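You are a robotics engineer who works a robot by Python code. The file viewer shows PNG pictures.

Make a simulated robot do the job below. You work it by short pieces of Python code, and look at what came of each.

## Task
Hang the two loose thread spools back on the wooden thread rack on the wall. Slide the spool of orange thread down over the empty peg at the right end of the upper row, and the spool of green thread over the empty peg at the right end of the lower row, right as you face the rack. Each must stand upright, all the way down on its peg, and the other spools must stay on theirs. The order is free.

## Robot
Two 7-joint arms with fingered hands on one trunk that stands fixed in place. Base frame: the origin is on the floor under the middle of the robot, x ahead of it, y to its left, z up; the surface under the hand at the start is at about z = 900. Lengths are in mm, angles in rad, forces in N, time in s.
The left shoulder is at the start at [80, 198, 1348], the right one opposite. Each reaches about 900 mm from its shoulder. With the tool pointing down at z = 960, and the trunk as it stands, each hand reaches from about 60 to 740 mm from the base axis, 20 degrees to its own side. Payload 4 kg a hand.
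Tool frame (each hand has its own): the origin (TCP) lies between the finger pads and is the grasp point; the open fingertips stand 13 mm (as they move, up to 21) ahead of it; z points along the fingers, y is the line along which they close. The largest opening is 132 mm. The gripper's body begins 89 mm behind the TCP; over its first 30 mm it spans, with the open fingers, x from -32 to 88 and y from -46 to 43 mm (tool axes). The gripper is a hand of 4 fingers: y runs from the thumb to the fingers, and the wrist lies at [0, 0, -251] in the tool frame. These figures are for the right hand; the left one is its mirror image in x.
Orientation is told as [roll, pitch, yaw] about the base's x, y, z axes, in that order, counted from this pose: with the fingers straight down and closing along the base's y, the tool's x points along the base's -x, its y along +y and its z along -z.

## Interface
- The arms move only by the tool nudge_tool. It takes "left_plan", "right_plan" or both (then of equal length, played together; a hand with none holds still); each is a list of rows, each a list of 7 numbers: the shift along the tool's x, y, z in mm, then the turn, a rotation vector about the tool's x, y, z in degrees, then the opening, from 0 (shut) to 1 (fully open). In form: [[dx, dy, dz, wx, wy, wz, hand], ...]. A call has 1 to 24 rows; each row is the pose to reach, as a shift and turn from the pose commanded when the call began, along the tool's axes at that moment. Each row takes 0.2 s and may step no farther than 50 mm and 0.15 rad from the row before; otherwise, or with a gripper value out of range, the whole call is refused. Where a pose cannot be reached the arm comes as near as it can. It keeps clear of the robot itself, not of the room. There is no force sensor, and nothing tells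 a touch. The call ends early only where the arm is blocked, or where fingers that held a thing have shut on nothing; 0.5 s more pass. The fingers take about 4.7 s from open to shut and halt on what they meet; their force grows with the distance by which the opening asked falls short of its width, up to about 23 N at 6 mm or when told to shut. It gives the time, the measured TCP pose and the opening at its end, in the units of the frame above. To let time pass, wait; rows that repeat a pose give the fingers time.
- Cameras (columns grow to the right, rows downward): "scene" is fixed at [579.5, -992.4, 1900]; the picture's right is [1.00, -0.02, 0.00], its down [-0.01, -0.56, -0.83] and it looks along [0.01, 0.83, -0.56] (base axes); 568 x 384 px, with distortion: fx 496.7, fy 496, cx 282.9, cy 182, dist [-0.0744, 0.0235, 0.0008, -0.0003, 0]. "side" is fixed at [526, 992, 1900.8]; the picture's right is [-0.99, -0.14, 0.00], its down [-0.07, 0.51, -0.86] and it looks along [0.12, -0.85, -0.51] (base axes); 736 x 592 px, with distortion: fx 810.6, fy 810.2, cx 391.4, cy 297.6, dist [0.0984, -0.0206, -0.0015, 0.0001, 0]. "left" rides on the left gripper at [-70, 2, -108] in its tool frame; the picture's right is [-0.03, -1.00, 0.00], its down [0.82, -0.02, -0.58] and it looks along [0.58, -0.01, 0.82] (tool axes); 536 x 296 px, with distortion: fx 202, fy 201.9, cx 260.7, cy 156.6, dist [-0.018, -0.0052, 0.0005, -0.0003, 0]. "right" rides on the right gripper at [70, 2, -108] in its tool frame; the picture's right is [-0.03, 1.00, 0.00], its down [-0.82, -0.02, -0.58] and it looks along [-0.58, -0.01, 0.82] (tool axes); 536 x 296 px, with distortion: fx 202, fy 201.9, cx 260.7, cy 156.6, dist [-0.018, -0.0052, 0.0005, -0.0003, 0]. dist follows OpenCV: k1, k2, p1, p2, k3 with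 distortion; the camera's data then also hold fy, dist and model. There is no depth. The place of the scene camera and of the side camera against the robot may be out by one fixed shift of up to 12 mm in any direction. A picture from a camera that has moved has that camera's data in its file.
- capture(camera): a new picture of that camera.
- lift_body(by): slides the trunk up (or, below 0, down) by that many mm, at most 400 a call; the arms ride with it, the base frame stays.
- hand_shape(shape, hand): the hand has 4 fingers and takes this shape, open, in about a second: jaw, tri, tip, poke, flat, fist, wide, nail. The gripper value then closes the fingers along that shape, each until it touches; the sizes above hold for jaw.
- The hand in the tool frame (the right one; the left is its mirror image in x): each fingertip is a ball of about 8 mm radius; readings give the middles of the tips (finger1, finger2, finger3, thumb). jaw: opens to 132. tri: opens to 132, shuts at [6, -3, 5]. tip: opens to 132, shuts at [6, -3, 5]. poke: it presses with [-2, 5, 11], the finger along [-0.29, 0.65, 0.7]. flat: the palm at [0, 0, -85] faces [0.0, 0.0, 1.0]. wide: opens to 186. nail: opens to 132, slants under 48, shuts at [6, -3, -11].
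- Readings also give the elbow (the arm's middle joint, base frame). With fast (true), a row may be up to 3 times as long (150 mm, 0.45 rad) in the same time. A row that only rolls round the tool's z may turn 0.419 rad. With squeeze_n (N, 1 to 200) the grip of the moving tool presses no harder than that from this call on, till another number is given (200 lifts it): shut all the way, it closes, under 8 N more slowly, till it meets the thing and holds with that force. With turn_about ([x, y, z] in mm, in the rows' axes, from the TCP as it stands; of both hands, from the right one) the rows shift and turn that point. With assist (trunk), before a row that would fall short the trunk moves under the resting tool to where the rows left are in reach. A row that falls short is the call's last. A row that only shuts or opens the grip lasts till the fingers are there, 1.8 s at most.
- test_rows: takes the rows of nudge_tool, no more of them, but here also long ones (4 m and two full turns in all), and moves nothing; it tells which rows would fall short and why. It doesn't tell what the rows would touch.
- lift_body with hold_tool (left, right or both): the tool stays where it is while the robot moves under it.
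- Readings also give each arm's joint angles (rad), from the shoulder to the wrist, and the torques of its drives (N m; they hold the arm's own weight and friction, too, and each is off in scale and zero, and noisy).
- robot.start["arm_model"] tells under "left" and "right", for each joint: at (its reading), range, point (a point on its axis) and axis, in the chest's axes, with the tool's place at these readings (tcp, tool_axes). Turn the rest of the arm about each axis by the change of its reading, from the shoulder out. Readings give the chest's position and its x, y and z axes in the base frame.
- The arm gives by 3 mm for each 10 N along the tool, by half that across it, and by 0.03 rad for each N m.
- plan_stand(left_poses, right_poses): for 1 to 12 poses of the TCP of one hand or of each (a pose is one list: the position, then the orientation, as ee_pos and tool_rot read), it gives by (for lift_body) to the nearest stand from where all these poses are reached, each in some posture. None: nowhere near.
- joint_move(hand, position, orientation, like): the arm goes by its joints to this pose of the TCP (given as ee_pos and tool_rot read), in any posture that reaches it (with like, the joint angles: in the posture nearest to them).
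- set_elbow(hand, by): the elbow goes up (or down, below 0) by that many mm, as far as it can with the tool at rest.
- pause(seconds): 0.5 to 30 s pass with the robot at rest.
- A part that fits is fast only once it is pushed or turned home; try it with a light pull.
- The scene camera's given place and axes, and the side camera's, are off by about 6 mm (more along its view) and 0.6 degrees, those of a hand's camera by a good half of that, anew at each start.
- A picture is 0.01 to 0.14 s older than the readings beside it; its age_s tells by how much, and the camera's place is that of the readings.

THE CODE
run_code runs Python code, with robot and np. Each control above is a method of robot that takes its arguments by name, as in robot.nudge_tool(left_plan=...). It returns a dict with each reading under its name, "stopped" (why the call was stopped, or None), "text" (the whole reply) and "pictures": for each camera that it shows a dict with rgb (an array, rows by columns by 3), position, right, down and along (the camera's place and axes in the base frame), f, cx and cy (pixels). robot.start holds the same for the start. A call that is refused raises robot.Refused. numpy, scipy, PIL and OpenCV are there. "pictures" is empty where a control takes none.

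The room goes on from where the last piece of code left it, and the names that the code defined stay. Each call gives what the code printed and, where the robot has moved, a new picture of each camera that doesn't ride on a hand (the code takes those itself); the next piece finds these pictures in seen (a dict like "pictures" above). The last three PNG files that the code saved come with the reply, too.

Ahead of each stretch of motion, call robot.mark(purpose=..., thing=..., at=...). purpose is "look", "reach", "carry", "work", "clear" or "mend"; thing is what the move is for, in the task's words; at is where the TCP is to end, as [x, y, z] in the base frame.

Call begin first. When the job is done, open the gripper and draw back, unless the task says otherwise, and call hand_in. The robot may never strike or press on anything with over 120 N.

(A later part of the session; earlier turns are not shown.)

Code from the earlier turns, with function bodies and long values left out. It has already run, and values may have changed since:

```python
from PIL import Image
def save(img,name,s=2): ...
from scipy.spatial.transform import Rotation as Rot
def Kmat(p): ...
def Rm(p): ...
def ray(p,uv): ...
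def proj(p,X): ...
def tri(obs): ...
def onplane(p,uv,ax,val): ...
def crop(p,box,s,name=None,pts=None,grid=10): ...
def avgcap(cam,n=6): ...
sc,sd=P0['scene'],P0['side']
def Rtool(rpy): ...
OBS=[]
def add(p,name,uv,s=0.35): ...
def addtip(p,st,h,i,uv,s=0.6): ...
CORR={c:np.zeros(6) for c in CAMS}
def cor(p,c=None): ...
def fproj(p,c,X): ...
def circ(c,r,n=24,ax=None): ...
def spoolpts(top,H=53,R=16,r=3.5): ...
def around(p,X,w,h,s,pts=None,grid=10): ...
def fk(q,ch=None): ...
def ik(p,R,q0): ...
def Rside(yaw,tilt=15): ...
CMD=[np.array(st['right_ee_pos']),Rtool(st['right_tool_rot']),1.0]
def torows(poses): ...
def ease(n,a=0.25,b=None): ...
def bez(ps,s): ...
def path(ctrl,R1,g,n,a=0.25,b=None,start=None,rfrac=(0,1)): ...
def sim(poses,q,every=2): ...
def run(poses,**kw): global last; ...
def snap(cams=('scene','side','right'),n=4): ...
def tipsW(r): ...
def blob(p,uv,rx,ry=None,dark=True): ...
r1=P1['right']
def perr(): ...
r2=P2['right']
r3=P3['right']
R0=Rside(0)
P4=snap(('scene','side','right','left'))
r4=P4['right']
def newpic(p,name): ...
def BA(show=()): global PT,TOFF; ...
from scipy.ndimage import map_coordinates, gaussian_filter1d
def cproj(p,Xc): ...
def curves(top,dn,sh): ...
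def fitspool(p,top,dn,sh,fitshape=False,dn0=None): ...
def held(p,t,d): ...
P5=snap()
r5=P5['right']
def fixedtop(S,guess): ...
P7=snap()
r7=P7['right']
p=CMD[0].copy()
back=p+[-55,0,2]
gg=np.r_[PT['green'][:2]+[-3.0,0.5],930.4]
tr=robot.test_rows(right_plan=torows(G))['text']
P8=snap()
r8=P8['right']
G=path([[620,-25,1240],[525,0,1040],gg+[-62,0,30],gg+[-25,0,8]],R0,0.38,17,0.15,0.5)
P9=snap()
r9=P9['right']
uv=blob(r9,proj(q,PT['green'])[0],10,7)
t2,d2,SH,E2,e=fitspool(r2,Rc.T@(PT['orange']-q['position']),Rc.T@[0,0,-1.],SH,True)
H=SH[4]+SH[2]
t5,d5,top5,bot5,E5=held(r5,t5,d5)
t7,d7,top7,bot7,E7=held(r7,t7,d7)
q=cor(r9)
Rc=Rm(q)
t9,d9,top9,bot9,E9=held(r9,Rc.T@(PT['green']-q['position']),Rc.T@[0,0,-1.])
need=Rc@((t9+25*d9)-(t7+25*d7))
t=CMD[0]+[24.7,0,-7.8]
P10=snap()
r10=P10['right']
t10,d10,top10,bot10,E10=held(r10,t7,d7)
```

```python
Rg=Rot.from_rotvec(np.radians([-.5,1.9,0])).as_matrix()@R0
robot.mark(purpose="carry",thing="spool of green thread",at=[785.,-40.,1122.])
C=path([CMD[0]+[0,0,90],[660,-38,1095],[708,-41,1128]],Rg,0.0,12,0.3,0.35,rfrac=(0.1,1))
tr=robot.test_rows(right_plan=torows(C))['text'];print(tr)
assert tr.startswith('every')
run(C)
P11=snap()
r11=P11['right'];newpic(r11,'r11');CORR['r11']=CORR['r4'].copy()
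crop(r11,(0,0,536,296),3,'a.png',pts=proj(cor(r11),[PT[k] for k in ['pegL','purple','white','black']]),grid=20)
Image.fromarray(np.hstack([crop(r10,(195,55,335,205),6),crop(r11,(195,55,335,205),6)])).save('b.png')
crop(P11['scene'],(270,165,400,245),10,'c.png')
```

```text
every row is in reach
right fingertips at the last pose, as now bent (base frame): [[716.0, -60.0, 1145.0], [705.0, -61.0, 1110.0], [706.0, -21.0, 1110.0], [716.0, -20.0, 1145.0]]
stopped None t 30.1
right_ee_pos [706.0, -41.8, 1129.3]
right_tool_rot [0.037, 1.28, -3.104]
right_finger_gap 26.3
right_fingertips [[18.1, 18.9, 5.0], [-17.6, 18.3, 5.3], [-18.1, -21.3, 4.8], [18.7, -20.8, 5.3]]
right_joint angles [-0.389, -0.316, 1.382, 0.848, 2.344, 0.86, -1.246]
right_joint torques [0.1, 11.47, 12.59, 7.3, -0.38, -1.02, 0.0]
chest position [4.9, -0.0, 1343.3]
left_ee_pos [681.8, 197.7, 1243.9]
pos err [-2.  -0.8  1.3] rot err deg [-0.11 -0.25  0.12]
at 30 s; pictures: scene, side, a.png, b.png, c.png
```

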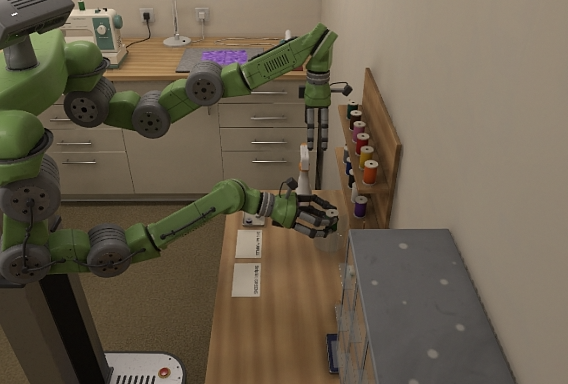

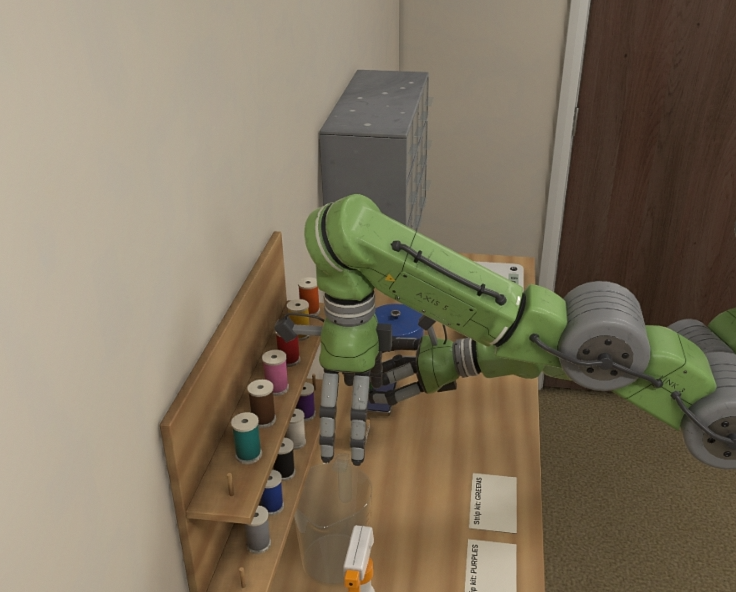

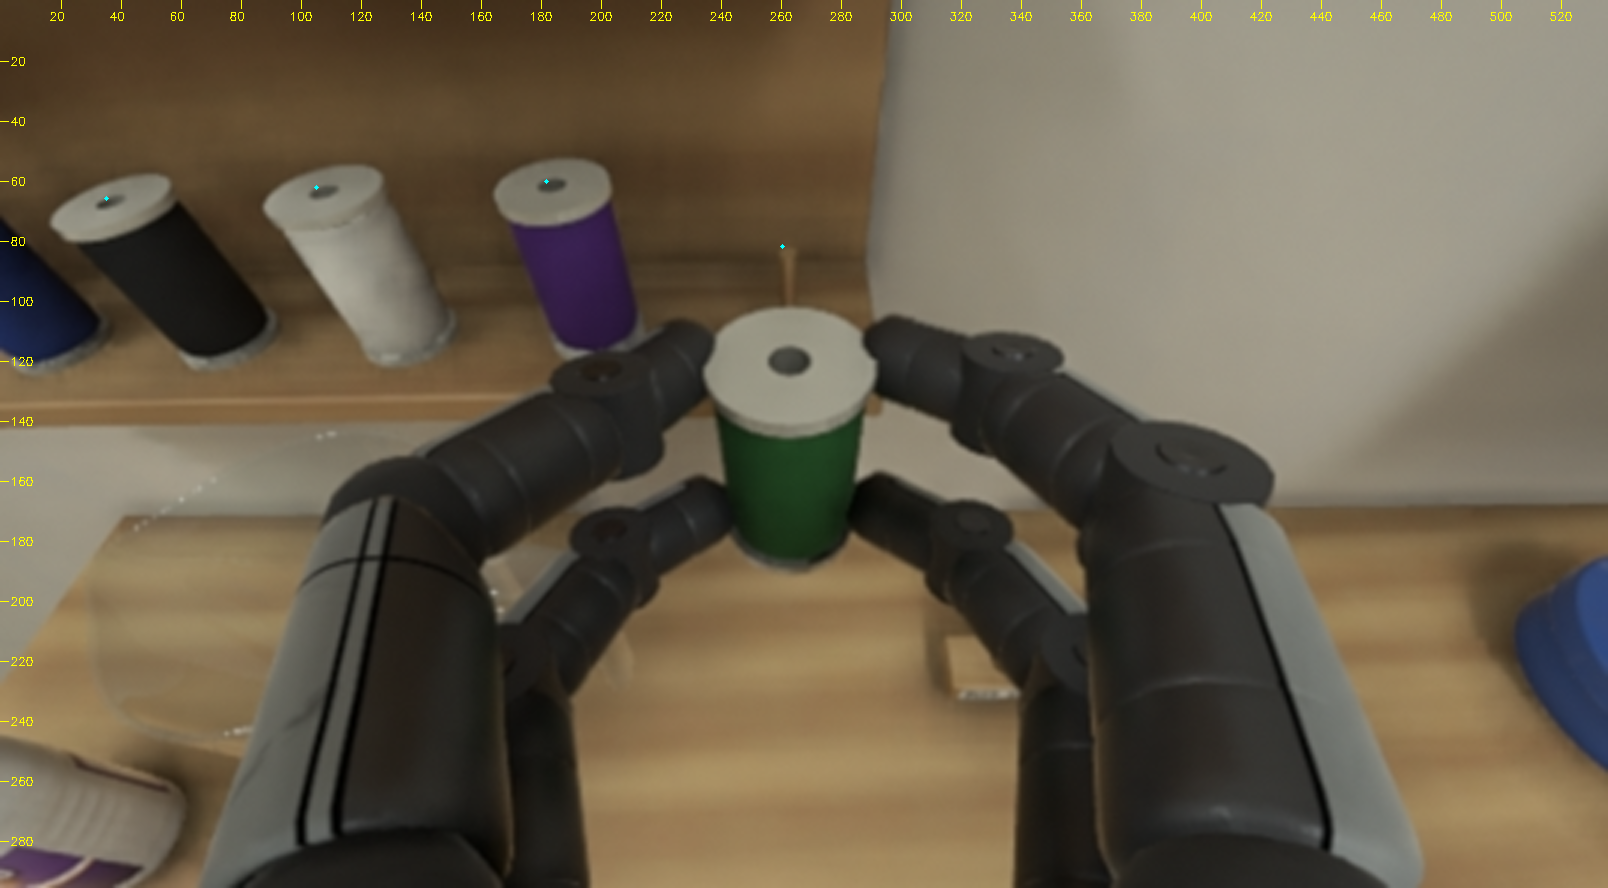

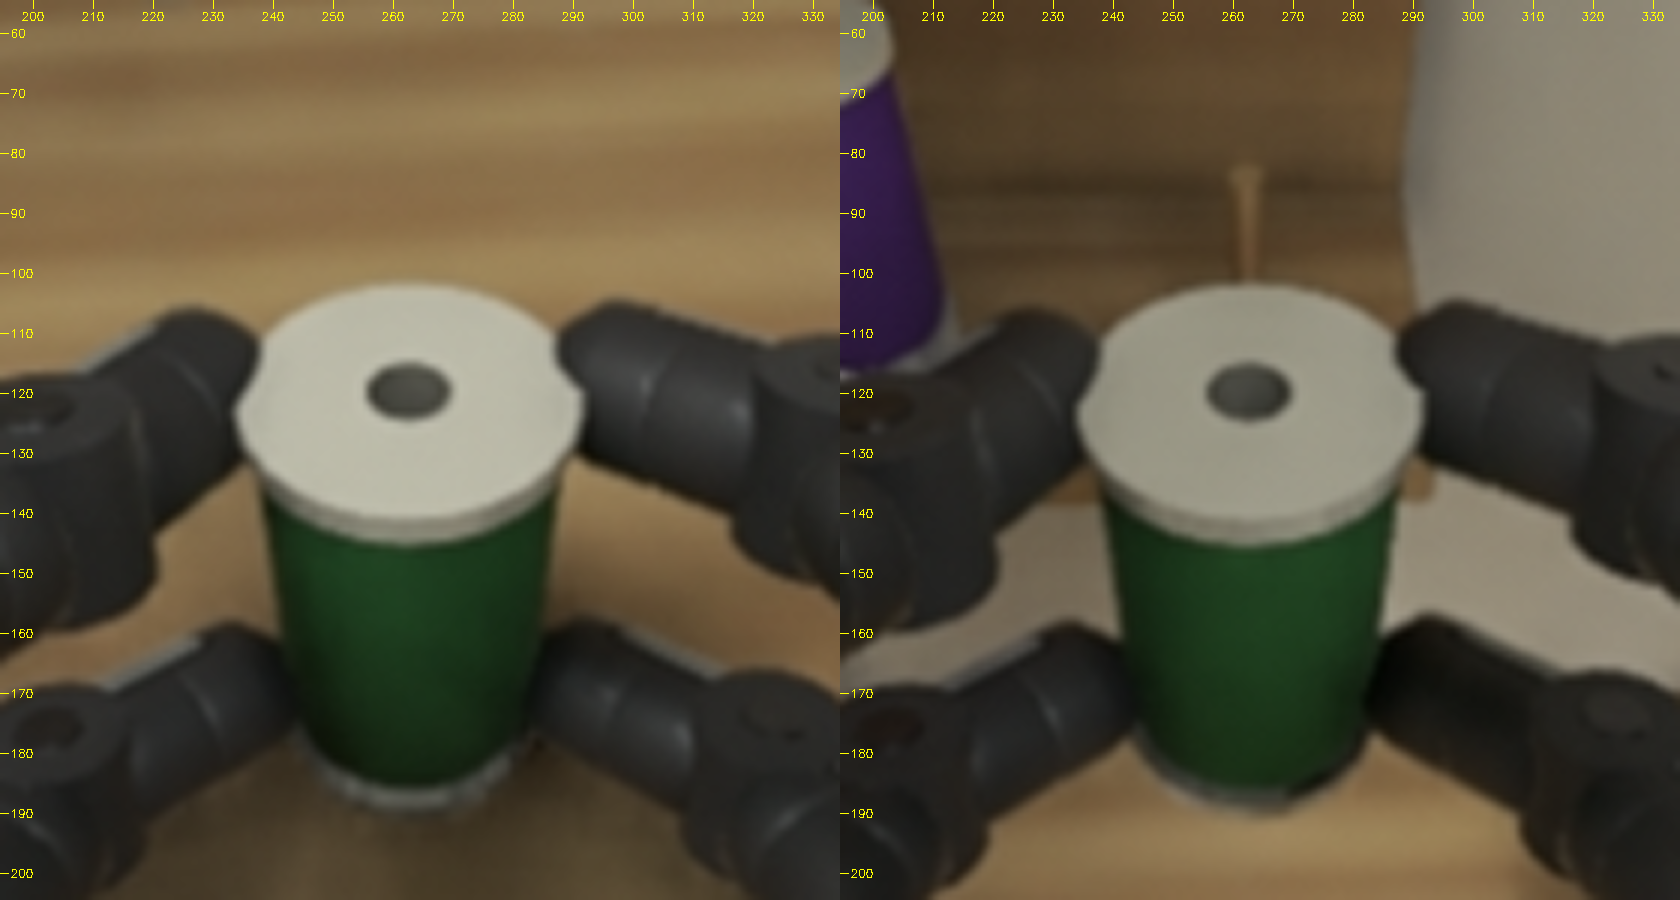

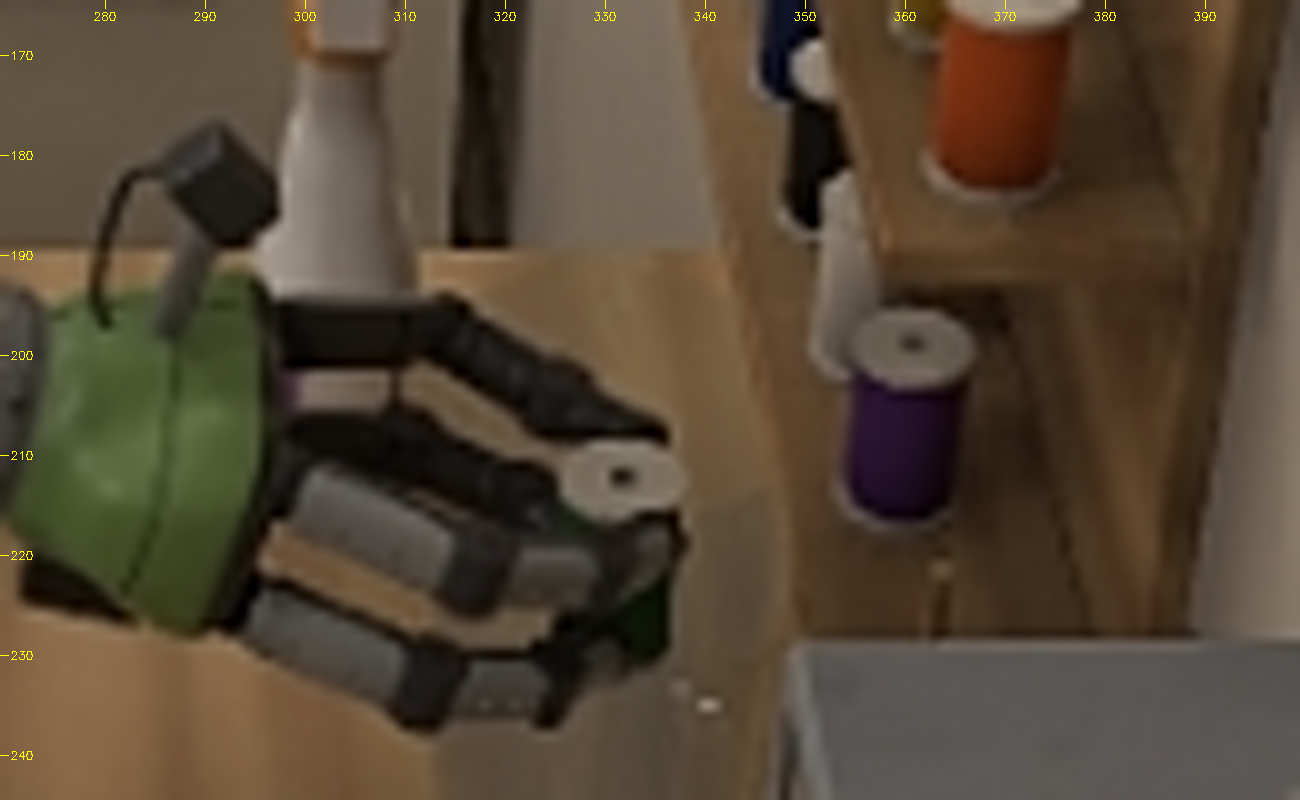

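```python
OBS[:]=[o for o in OBS if not(o[0] is r8 and o[1]=='white')]
add(r8,'white',(165,183),.5)
for n,uv,r in [('purple',(183.5,61),(7.5,3.8)),('white',(107.3,63.3),(8,4)),('black',(36.3,66.6),(8,4.5))]:
    b=blob(r11,uv,*r);print(b-uv);add(r11,n,b,.25)
add(r11,'pegL',(262.4,83.4),.35)
import scipy.optimize as so
def least_squares(f,x0,**kw):
    if 'max_nfev' in kw: kw={'x_scale':'jac','method':'lm'}
    return so.least_squares(f,x0,**kw)
BA(['green','pegL','purple','white','pegU','orange2'])
def curves(top,dn,sh):
    R,rh,tf,rb,hb=sh
    e1=-top-dn*(-top@dn);D=np.linalg.norm(e1);e1/=D;e2=np.cross(dn,e1)
    def arc(h,r,a0,a1,n): 
        a=np.radians(np.linspace(a0,a1,n));return top+dn*h+r*(np.outer(np.cos(a),e1)+np.outer(np.sin(a),e2))
    def line(s):
        a=s*np.arccos(rb/D);return top+np.outer(np.linspace(16,34,12),dn)+rb*(np.cos(a)*e1+np.sin(a)*e2)
    return [arc(0,R,130,230,24),arc(0,R,76,83,4),arc(0,R,-83,-76,4),arc(0,rh,0,345,24),arc(tf,R,-45,45,20),line(1),line(-1),arc(hb,rb,-50,50,20)]
q=cor(r2);Rc=Rm(q)
t2,d2,SH,E2,e=fitspool(r2,Rc.T@(PT['orange']-q['position']),Rc.T@[0,0,-1.],SH,True);H=SH[4]+SH[2];print(SH,H,e)
SHo=SH.copy()
_=held(r4,t5,d5);print(proj(cor(sc),_[2]),blob(P4['scene'],proj(cor(sc),_[2])[0],2.8,2))
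_=held(r5,t5,d5);print(fixedtop(P5,_[2]))
_=held(r7,t5,d5);print(fixedtop(P7,_[2]))
t11,d11,top11,bot11,E11=held(r11,t10,d10)
q=cor(r9);Rc=Rm(q)
_,_,SH,_,e=fitspool(r9,Rc.T@(PT['green']-q['position']),Rc.T@[0,0,-1.],SH,True);print(SH,e)
t11,d11,top11,bot11,E11=held(r11,t10,d10)
print(proj(cor(sc),top11),blob(P11['scene'],proj(cor(sc),top11)[0],2.8,2))
```

```text
[0.01 0.33]
[0.12 0.15]
[-0.42  0.39]
scene [-5.11  3.87 -5.95] [-0.45 -0.08 -0.44]
side [ 6.4  -0.98 -0.49] [-0.09 -0.11  0.21]
left [1.72 1.32 5.12] [-0.05  0.21  0.16]
right [-2.57 -2.34  5.05] [-0.23 -0.14 -0.1 ]
r0 [-3.19 -2.39  4.79] [-0.26 -0.18 -0.27]
r1 [-2.7  -3.04  5.43] [-0.25 -0.21 -0.14]
r2 [-2.55 -1.73  5.16] [-0.27 -0.14 -0.1 ]
r4 [-1.38 -2.22  4.68] [-0.41 -0.16 -0.1 ]
r5 [-3.1  -2.05  5.4 ] [-0.17 -0.08  0.02]
r7 [-1.98 -2.93  5.37] [-0.31 -0.13 -0.1 ]
r8 [-1.81 -1.34  4.93] [-0.28 -0.13 -0.1 ]
r9 [-2.57 -2.24  5.07] [-0.24 -0.14 -0.1 ]
r11 [-3.36 -2.66  5.85] [-0.24 -0.15 -0.03]
tipoff [0.42 1.48] rack [ 791.4   -39.88 1293.06    0.01   65.02  149.8    22.  ] cost 33.9628418236477 221
green [600.33   0.16 952.39]
pegL [ 791.43  -39.87 1121.26]
purple [ 791.19   25.12 1143.25]
white [ 791.42   90.08 1143.25]
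pegU [ 791.4   -39.88 1271.05]
orange2 [ 791.29  -40.14 1293.05]
[15.76  3.82  3.25 14.55 46.78] 50.02963270063522 0.12037607999897974
cam top [  1.79 -20.78 109.96] cam bot [  2.71  10.52 148.98] | world top [ 710.98  -41.34 1298.15] bottom [ 711.5   -41.02 1248.12] lean deg [0.59 0.37] rms 0.13
[[336.2  161.65]] [335.84 161.56]
cam top [  1.78 -20.78 110.02] cam bot [  2.68  10.53 149.03] | world top [ 791.09  -39.48 1327.18] bottom [ 791.83  -39.22 1277.16] lean deg [0.85 0.3 ] rms 0.12
(array([ 790.14,  -39.67, 1327.83]), [0.0, 0.0])
cam top [  1.77 -20.79 109.92] cam bot [  2.69  10.46 148.97] | world top [ 790.61  -40.77 1293.02] bottom [ 791.3   -40.49 1243.  ] lean deg [0.79 0.31] rms 0.13
(array([ 790.36,  -40.33, 1293.21]), [0.0, 0.0])
cam top [  1.05 -19.62 107.28] cam bot [  1.62  12.7  145.46] | world top [ 708.23  -39.69 1152.37] bottom [ 706.    -39.5  1102.39] lean deg [-2.55  0.22] rms 0.5
[15.74  3.75  3.53 14.45 47.62] 0.22462230593265334
cam top [  1.05 -19.77 107.68] cam bot [  1.64  12.64 145.79] | world top [ 708.59  -39.69 1152.14] bottom [ 706.25  -39.52 1102.17] lean deg [-2.68  0.2 ] rms 0.43
[[331.21 211.71]] [331.75 212.22]
at 30 s; pictures: none, as the robot has not moved
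```

```python
def curves(top,dn,sh):
    R,rh,tf,rb,hb=sh
    e1=-top-dn*(-top@dn);D=np.linalg.norm(e1);e1/=D;e2=np.cross(dn,e1)
    def arc(h,r,a0,a1,n): 
        a=np.radians(np.linspace(a0,a1,n));return top+dn*h+r*(np.outer(np.cos(a),e1)+np.outer(np.sin(a),e2))
    def line(s):
        a=s*np.arccos(rb/D);return top+np.outer(np.linspace(17,33,12),dn)+rb*(np.cos(a)*e1+np.sin(a)*e2)
    return [arc(0,R,130,230,24),arc(0,R,76,83,4),arc(0,R,-83,-76,4),arc(0,rh,0,345,24),arc(tf,R,-50,50,20),line(1),line(-1),arc(hb,R,-45,45,20)]
def fitspool(p,top,dn,sh,fitshape=False):
    img=p['rgb'].astype(float);top=np.array(top,float);dn=np.array(dn,float);sh=np.array(sh,float)
    for it in range(4):
        E=[];N=[]
        for k,c in enumerate(curves(top,dn,sh)):
            uv=cproj(p,c);t=np.gradient(uv,axis=0);t/=np.linalg.norm(t,axis=1)[:,None];n=np.c_[-t[:,1],t[:,0]]
            w=1.5 if k==7 else 2.2
            s=np.arange(-w,w+.01,.1)
            for a,b in zip(uv,n):
                q=a+np.outer(s,b);I=np.array([map_coordinates(img[...,ch],[q[:,1],q[:,0]],order=1) for ch in range(3)])
                g=np.linalg.norm(gaussian_filter1d(I,4,axis=1,order=1,mode='nearest'),axis=0)
                ww=np.clip(g-.6*g.max(),0,None);E.append(a+b*(ww@s)/ww.sum());N.append(b)
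        E=np.array(E);N=np.array(N)
        def un(v):
            if fitshape: return top+[v[5],v[6],0],dn,v[:5]
            return top+v[:3],Rot.from_rotvec(v[3:6]).apply(dn),sh
        def f(v):
            r=((cproj(p,np.vstack(curves(*un(v))))-E)*N).sum(1)
            return r if fitshape else np.r_[r,v[3:6]*.5]
        s=least_squares(f,np.r_[sh,0,0] if fitshape else np.zeros(6),loss='soft_l1',f_scale=.3);top,dn,sh=un(s.x)
    return top,dn,sh,E,np.std(s.fun)
S0=[15.75,3.82,3,14.5,50]
for p,k in[(r1,'orange'),(r2,'orange'),(r9,'green'),(r8,'orange2')]:
    q=cor(p);Rc=Rm(q);o=fitspool(p,Rc.T@(PT[k]-q['position']),Rc.T@[0,0,-1.],S0,True);print(k,o[2],o[4])
to=np.array([1.78,-20.78,109.97]);do=np.array([2.69,10.52,149.0])-to;do/=np.linalg.norm(do)
o=fitspool(r5,to,do,S0,True);print('held orange',o[2],o[4])
q=cor(r2);Rc=Rm(q);SH=fitspool(r2,Rc.T@(PT['orange']-q['position']),Rc.T@[0,0,-1.],S0,True)[2];H=SH[4]
o4=held(r4,to,do);o5=held(r5,to,do)
o10=held(r10,t10,d10)
t11,d11,top11,bot11,E11=held(r11,t10,d10)
print(proj(cor(sc),top11),blob(P11['scene'],proj(cor(sc),top11)[0],2.8,2))
Image.fromarray(np.hstack([crop(r5,(225,90,305,200),9,pts=o5[4]),crop(r11,(225,90,305,200),9,pts=E11)])).save('a.png')
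```

```text
orange [15.61  3.58  3.2  14.45 49.19] 0.18276654591432537
orange [15.76  3.81  3.14 14.74 49.71] 0.0855449569876625
green [15.73  3.73  3.27 14.6  49.56] 0.1685190656022184
orange2 [15.65  3.66  3.11 14.61 50.64] 0.24800930569133237
held orange [15.77  3.83  3.08 14.66 48.76] 0.17909682678345318
cam top [  1.8  -20.85 110.37] cam bot [  2.91  10.03 149.31] | world top [ 711.29  -41.34 1297.88] bottom [ 712.09  -41.22 1248.17] lean deg [0.92 0.15] rms 0.11
cam top [  1.8  -20.85 110.48] cam bot [  2.82   9.97 149.48] | world top [ 791.44  -39.49 1326.87] bottom [ 792.54  -39.37 1277.17] lean deg [1.28 0.14] rms 0.14
cam top [  1.05 -20.22 110.61] cam bot [  1.77  10.29 149.86] | world top [599.93   0.5  952.61] bottom [601.42   1.   902.92] lean deg [1.72 0.58] rms 0.15
cam top [  1.11 -20.17 110.68] cam bot [  1.69  10.15 150.08] | world top [ 710.74  -39.72 1150.01] bottom [ 710.84  -39.55 1100.3 ] lean deg [0.11 0.2 ] rms 0.15
[[332.04 212.4 ]] [331.76 212.22]
at 30 s; pictures: a.png
```

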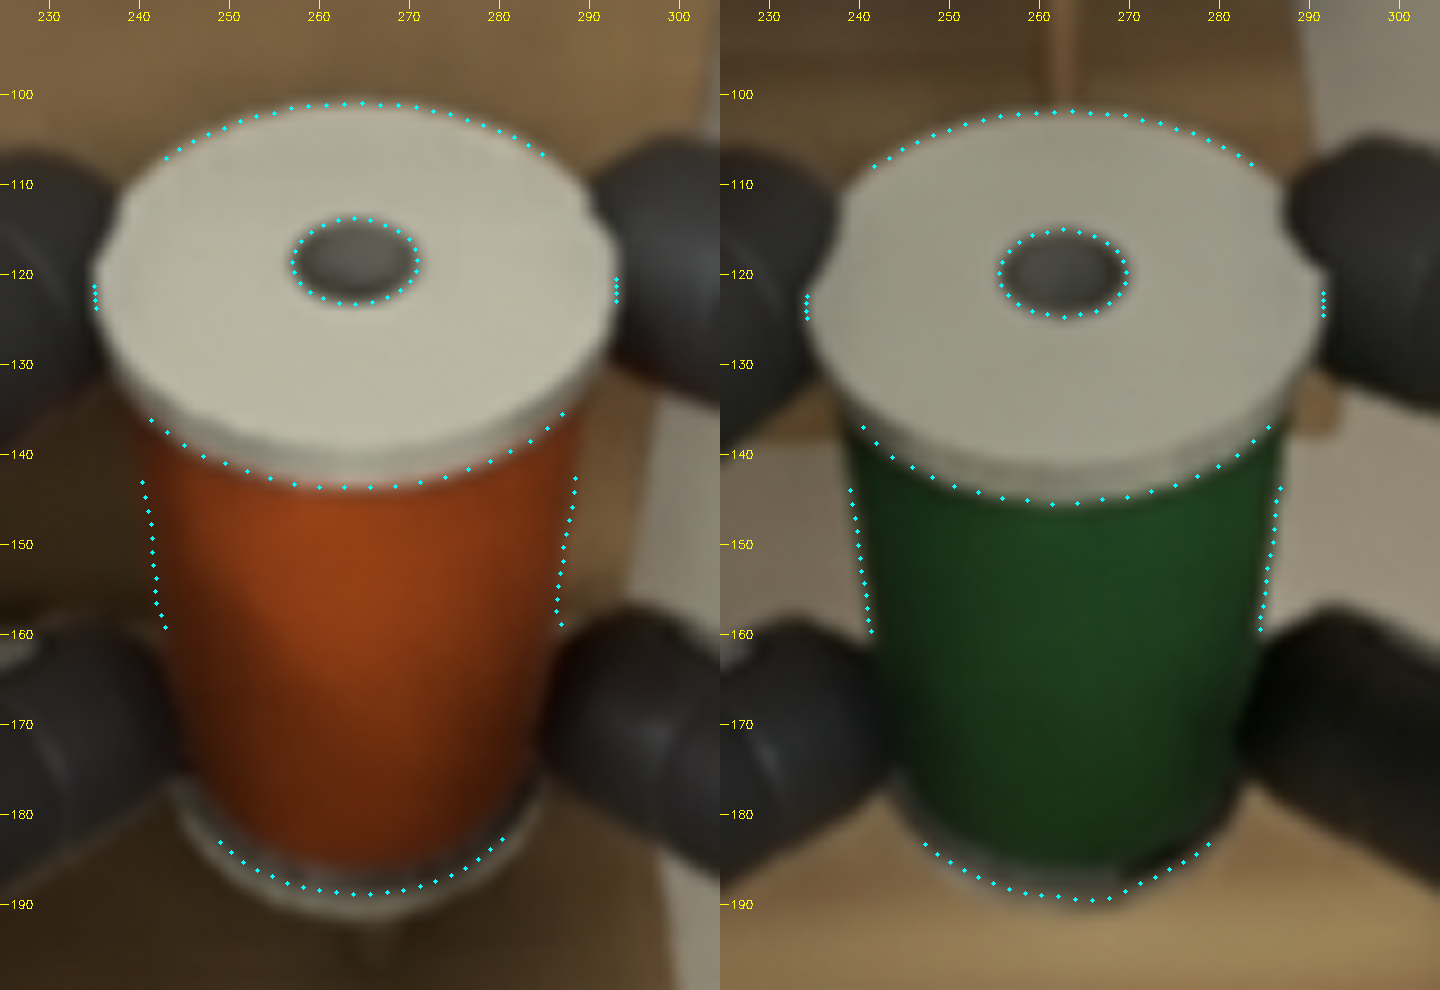

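```python
dl=np.array([81.0,-0.5,25.5])
D=path([CMD[0]+[15,0,31],CMD[0]+[50,-.4,35],CMD[0]+dl],Rg,0.0,8,0.3,0.5)
run(D)
P12=snap()
r12=P12['right'];newpic(r12,'r12');CORR['r12']=CORR['r11'].copy()
crop(r12,(0,0,536,296),3,'a.png',pts=proj(cor(r12),[PT[k] for k in ['pegL','purple','white','black']]),grid=20)
Image.fromarray(np.hstack([crop(P12['scene'],(325,170,395,240),12),crop(P12['side'],(275,325,345,395),12)])).save('b.png')
g=dict(r12);g['rgb']=(255*(r12['rgb']/255.)**.55).astype(np.uint8)
crop(g,(200,150,330,250),10,'c.png')
```

```text
stopped None t 32.2
right_ee_pos [787.5, -42.7, 1154.5]
right_tool_rot [0.037, 1.275, -3.107]
right_finger_gap 26.8
right_fingertips [[18.0, 19.5, 5.7], [-18.4, 19.4, 5.2], [-17.8, -20.4, 3.7], [18.4, -19.6, 5.8]]
right_joint angles [-0.325, 0.091, 1.21, 0.593, 2.428, 0.806, -1.295]
right_joint torques [1.14, 16.79, 12.77, 6.81, -0.25, -1.06, -0.08]
chest position [5.4, 0.1, 1343.3]
left_ee_pos [681.9, 197.8, 1244.1]
pos err [-1.5 -1.2  1. ] rot err deg [-0.12  0.04 -0.05]
at 32 s; pictures: scene, side, a.png, b.png, c.png
```

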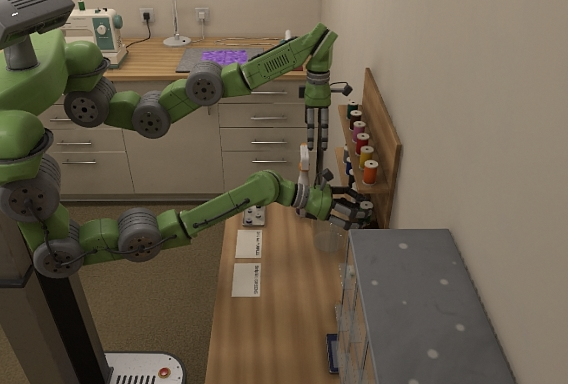

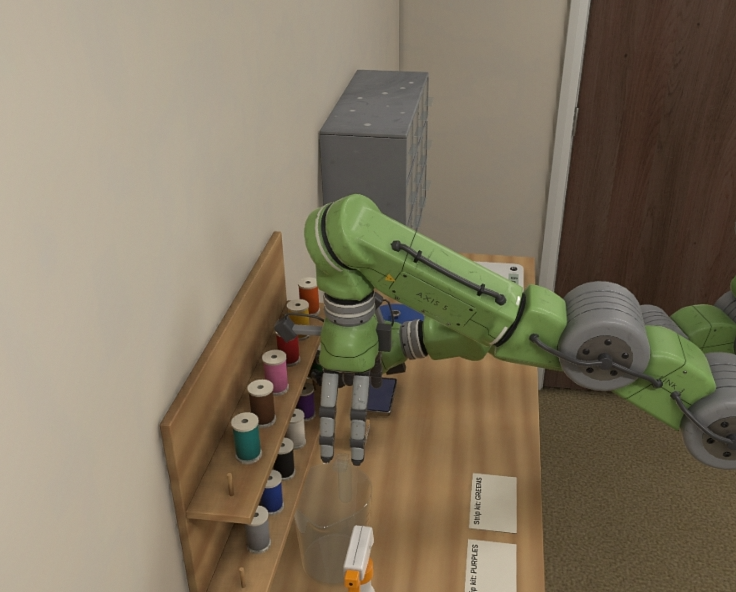

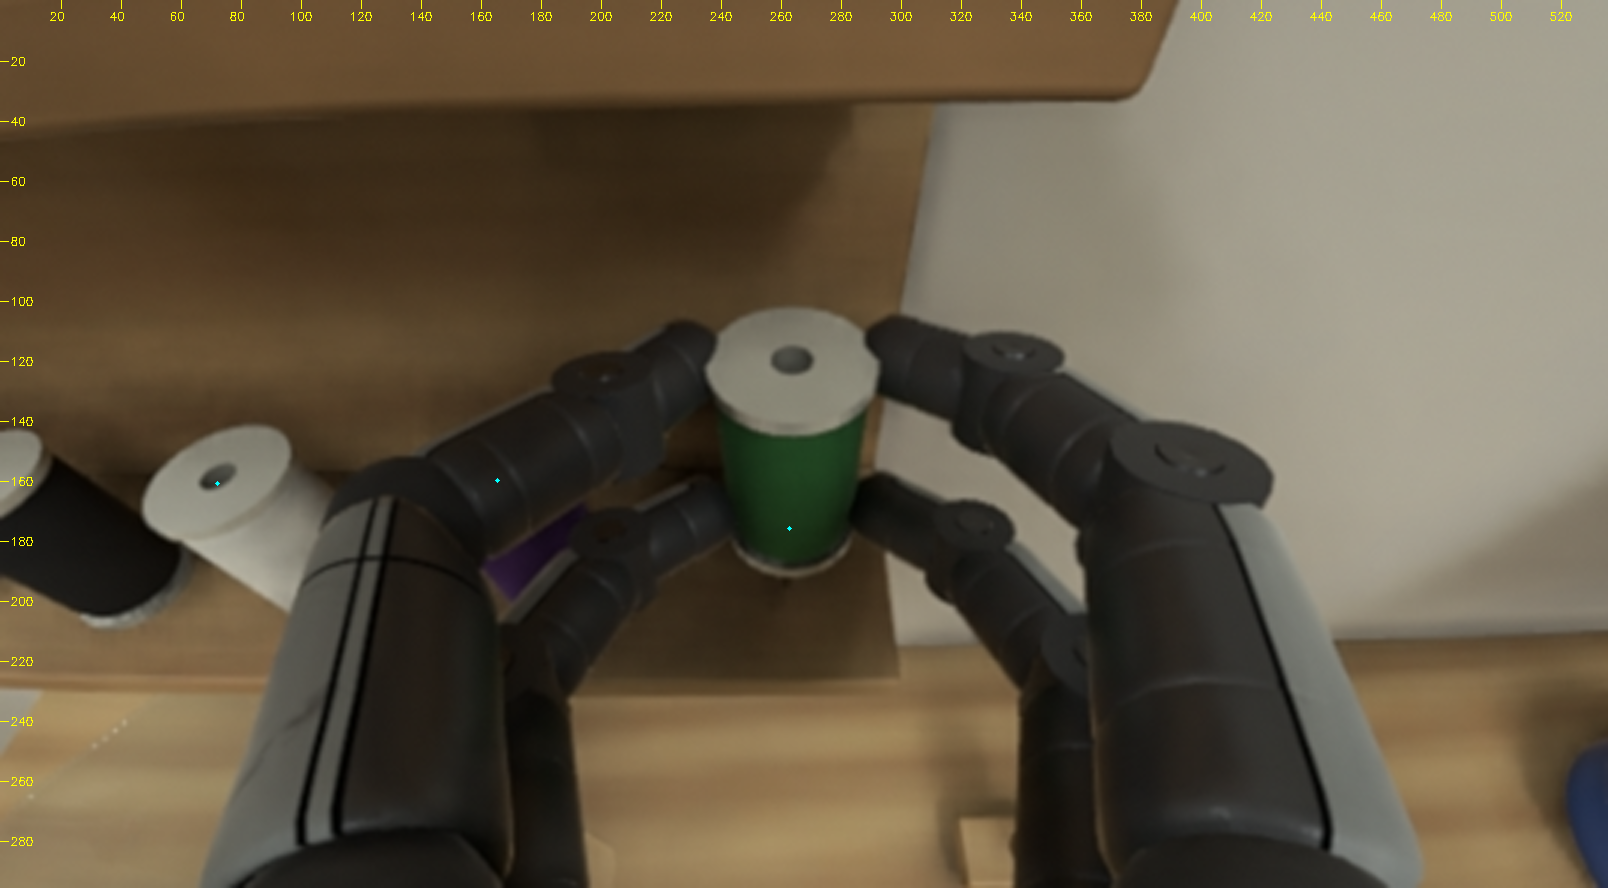

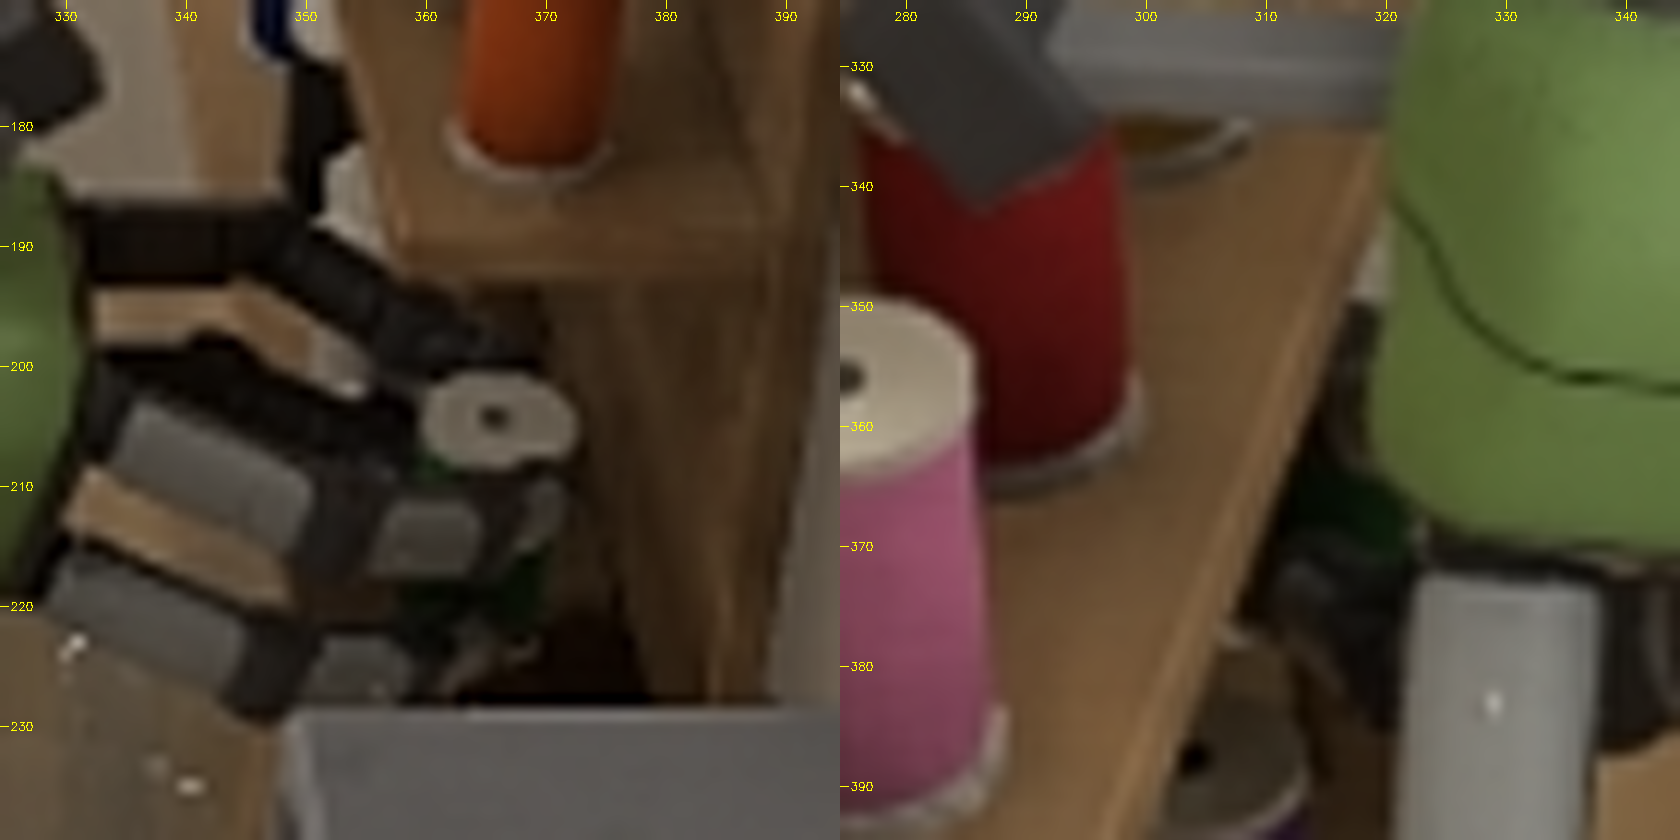

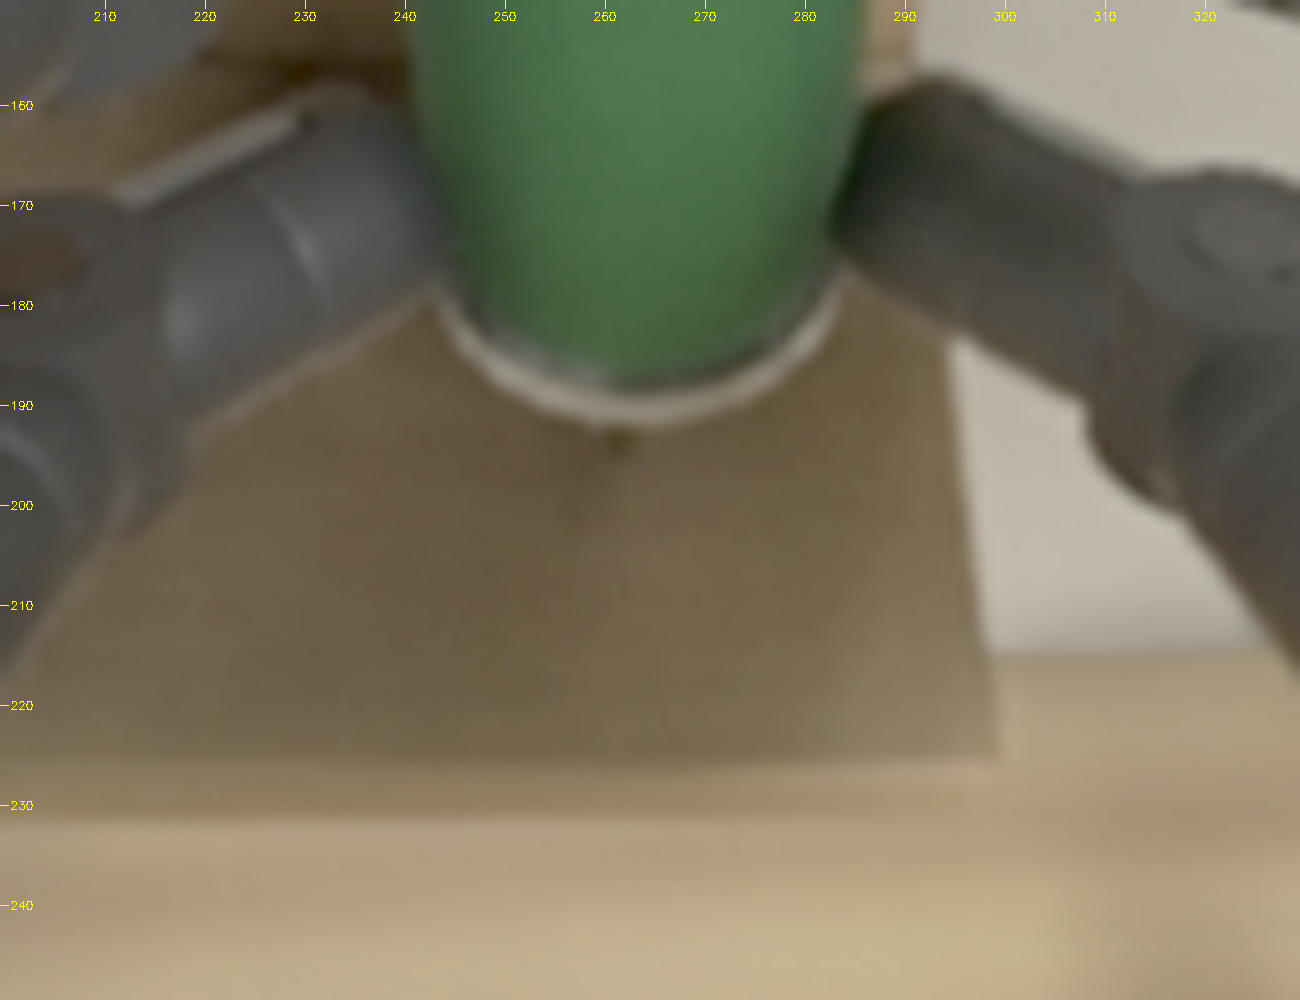

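```python
add(r12,'white',blob(r12,(72.3,158.3),9,7),.25)
t12,d12,_,E12,e=fitspool(r12,t11+[.5,0,0],d11,SH);print(t12,t12+H*d12,e)
hs=blob(P12['scene'],(365.7,204.3),2.8,2)
# shelf edges as lines, measured in earlier pictures
def edgepts(p,A,B,n=12,w=3):
    q=cor(p);uv=proj(q,np.linspace(A,B,n));t=np.gradient(uv,axis=0);t/=np.linalg.norm(t,axis=1)[:,None];N=np.c_[-t[:,1],t[:,0]];s=np.arange(-w,w+.01,.1);E=[]
    img=p['rgb'].astype(float)
    for a,b in zip(uv,N):
        z=a+np.outer(s,b);I=np.array([map_coordinates(img[...,ch],[z[:,1],z[:,0]],order=1) for ch in range(3)])
        g=np.linalg.norm(gaussian_filter1d(I,5,axis=1,order=1,mode='nearest'),axis=0);ww=np.clip(g-.6*g.max(),0,None);E.append(a+b*(ww@s)/ww.sum())
    return np.array(E)
def f(c):
    q=cor(r12,c);top=q['position']+Rm(q)@(t12*(1-.006))
    return np.r_[(fproj(r12,c,PT['white'])-OBS[-1][2])/.3,(fproj(sc,CORR['scene'],top)-hs)/.15,(c-(CORR['right']+CORR['r11'])/2)/[1,1,1,.003,.003,.003]]
s=least_squares(f,CORR['r11']);CORR['r12']=s.x;print(s.fun)
o=held(r12,t12,d12);print('peg',PT['pegL'],'scene ray at peg y',onplane(cor(sc),hs,1,PT['pegL'][1]))
for nm,p,z,x0,x1 in [('r5',r5,1243,768,800),('r7',r7,1243,767,780),('r8',r8,1243,770,825),('r11',r11,1093.2,815,830),('r12',r12,1093.2,775,800)]:
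    E=edgepts(p,[x0,-70,z],[x1,-70,z]);print(nm,'right edge y',np.mean([onplane(cor(p),e,2,z)[1] for e in E]))
for nm,p,z in [('r5',r5,1233),('r7',r7,1233),('r8',r8,1233),('r12',r12,1083.2),('r12up',r12,1233)]:
    E=edgepts(p,[762,-60,z],[762,-20,z]);print(nm,'front lower edge x',np.mean([onplane(cor(p),e,2,z)[0] for e in E]),E[5])
Image.fromarray(np.hstack([crop(r11,(225,90,305,200),9,pts=E11),crop(r12,(225,90,305,200),9,pts=E12)])).save('a.png')
```

```text
[  1.59 -20.36 110.88] [  1.74  10.27 150.05] 0.23113860744659684
[ 0.5  -0.11  1.26  0.95  0.24  1.16 -1.24 -0.12  1.14  0.08]
cam top [  1.59 -20.36 110.88] cam bot [  1.74  10.27 150.05] | world top [ 792.08  -41.73 1175.02] bottom [ 791.67  -41.31 1125.31] lean deg [-0.47  0.49] rms 0.23
peg [ 791.43  -39.87 1121.26] scene ray at peg y [ 791.49  -39.87 1174.51]
r5 right edge y -69.11180920783342
r7 right edge y -69.82737994269989
r8 right edge y -69.08846046817182
r11 right edge y -69.11941380800356
r12 right edge y -69.46788532123357
r5 front lower edge x 762.1019054982717 [268.57 229.8 ]
r7 front lower edge x 760.9554644646504 [267.11 216.56]
r8 front lower edge x 759.7389313281486 [265.35 156.41]
r12 front lower edge x 761.3480594806447 [264.36 230.82]
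r12up front lower edge x 761.9140023796218 [266.14  19.32]
at 32 s; pictures: a.png
```

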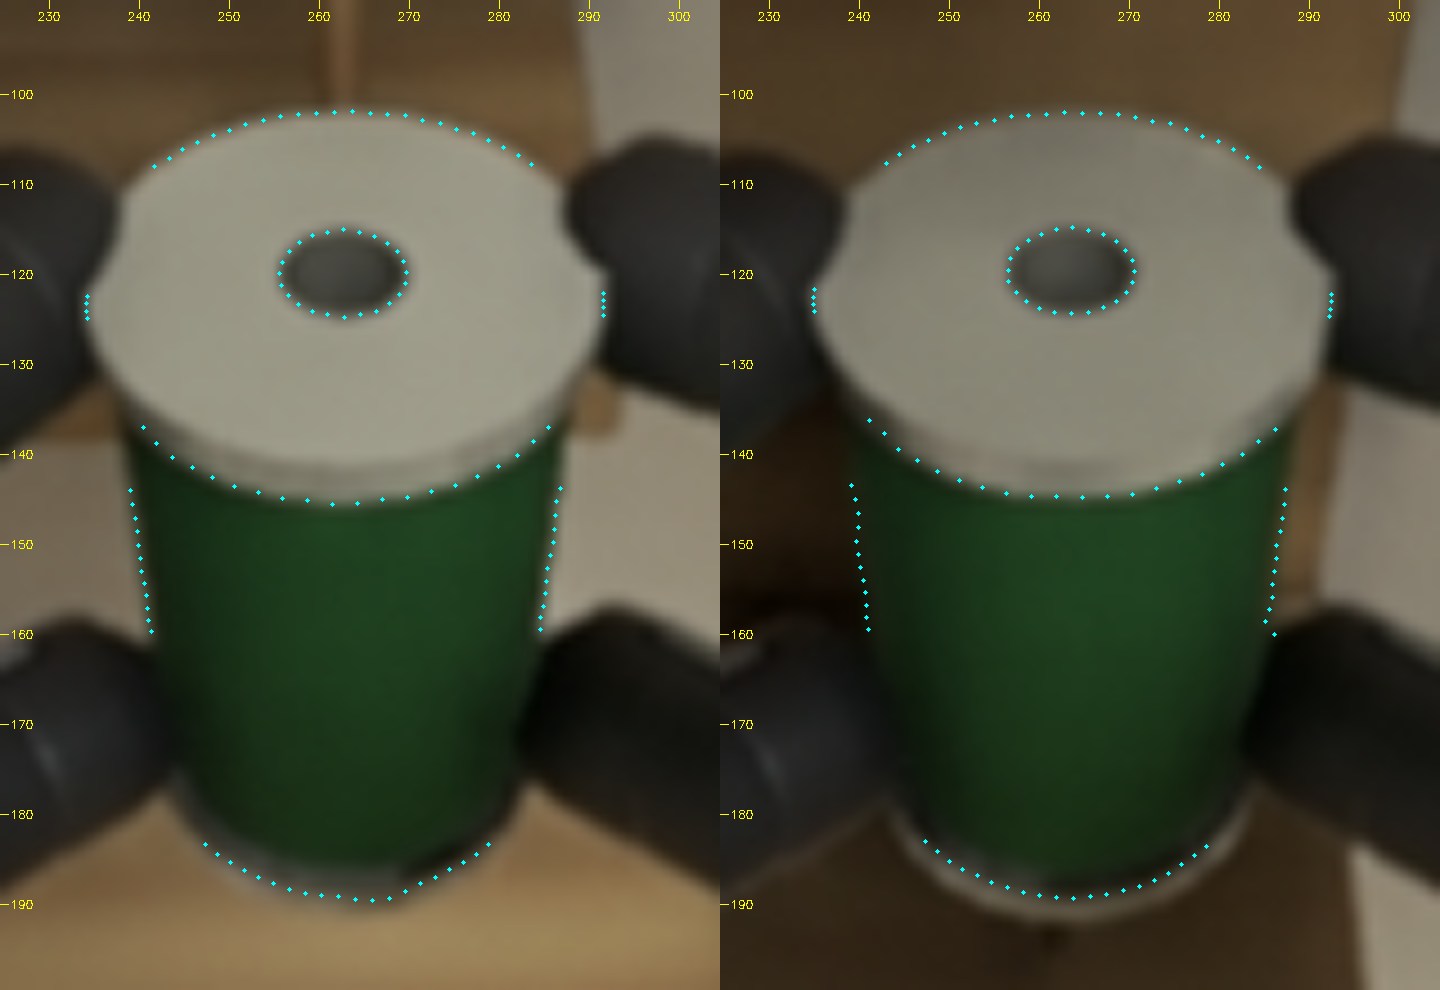

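```python
def locate(S,name,t,d,prev,extra=()):
    p=S['right'];p['cam']=name;CORR[name]=CORR[prev].copy()
    t,d,_,E,e=fitspool(p,t,d,SH)
    q=cor(p);ob=[(k,blob(p,proj(q,PT[k])[0],10,8)) for k in ('white',)+tuple(extra)]
    hs=blob(S['scene'],proj(cor(sc),q['position']+Rm(q)@t)[0],2.8,2)
    def f(c):
        q=cor(p,c);top=q['position']+Rm(q)@(t*(1-.006))
        return np.r_[np.concatenate([(fproj(p,c,PT[k])-uv)/.3 for k,uv in ob]),(fproj(sc,CORR['scene'],top)-hs)/.15,(c-(CORR['right']+CORR['r11'])/2)/[1,1,1,.003,.003,.003]]
    s=least_squares(f,CORR[prev]);CORR[name]=s.x;print(ob,hs,s.fun)
    o=held(p,t,d);print('peg',PT['pegL'],'scene ray at peg y',onplane(cor(sc),hs,1,PT['pegL'][1]))
    E=edgepts(p,[770,-70,1093.2],[785,-70,1093.2]);print('right edge y',np.median([onplane(cor(p),e,2,1093.2)[1] for e in E]))
    return o
run(path([CMD[0]+[.1,1.1,-1.8]],Rg,0.0,2,0,0))
P13=snap();o13=locate(P13,'r13',t12,d12,'r12')
def enh(p):
    g=dict(p);a=p['rgb'].astype(float);m=np.median(a[194:210,250:280].reshape(-1,3),0);g['rgb']=np.clip(128+(a-m)*6,0,255).astype(np.uint8);return g
Image.fromarray(np.hstack([crop(enh(p),(240,175,290,215),12,pts=proj(cor(p),circ(PT[k]-[0,0,28],2.5,6))) for p,k in [(r5,'pegU'),(r12,'pegL'),(P13['right'],'pegL')]])).save('a.png')
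```

```text
stopped None t 32.7
right_ee_pos [786.9, -41.3, 1152.4]
right_tool_rot [0.037, 1.275, -3.107]
right_finger_gap 26.8
right_fingertips [[18.0, 19.5, 5.7], [-18.4, 19.4, 5.2], [-17.8, -20.4, 3.7], [18.4, -19.6, 5.8]]
right_joint angles [-0.326, 0.093, 1.203, 0.593, 2.423, 0.803, -1.286]
right_joint torques [0.02, 16.44, 13.06, 7.19, -0.37, -1.02, -0.03]
chest position [5.3, 0.5, 1342.9]
left_ee_pos [680.7, 197.7, 1245.2]
pos err [-2.2 -0.9  0.7] rot err deg [-0.12  0.04 -0.05]
[('white', array([ 70.38, 157.04]))] [366.06 205.  ] [ 0.35 -0.12  0.65  0.82  0.   -0.16 -0.76  0.23  0.73  0.12]
cam top [  1.62 -20.37 110.95] cam bot [  1.71  10.29 150.08] | world top [ 793.07  -40.35 1172.05] bottom [ 792.76  -39.79 1122.34] lean deg [-0.36  0.66] rms 0.22
peg [ 791.43  -39.87 1121.26] scene ray at peg y [ 792.4   -39.87 1172.52]
right edge y -68.56726747458545
at 33 s; pictures: scene, side, a.png
```

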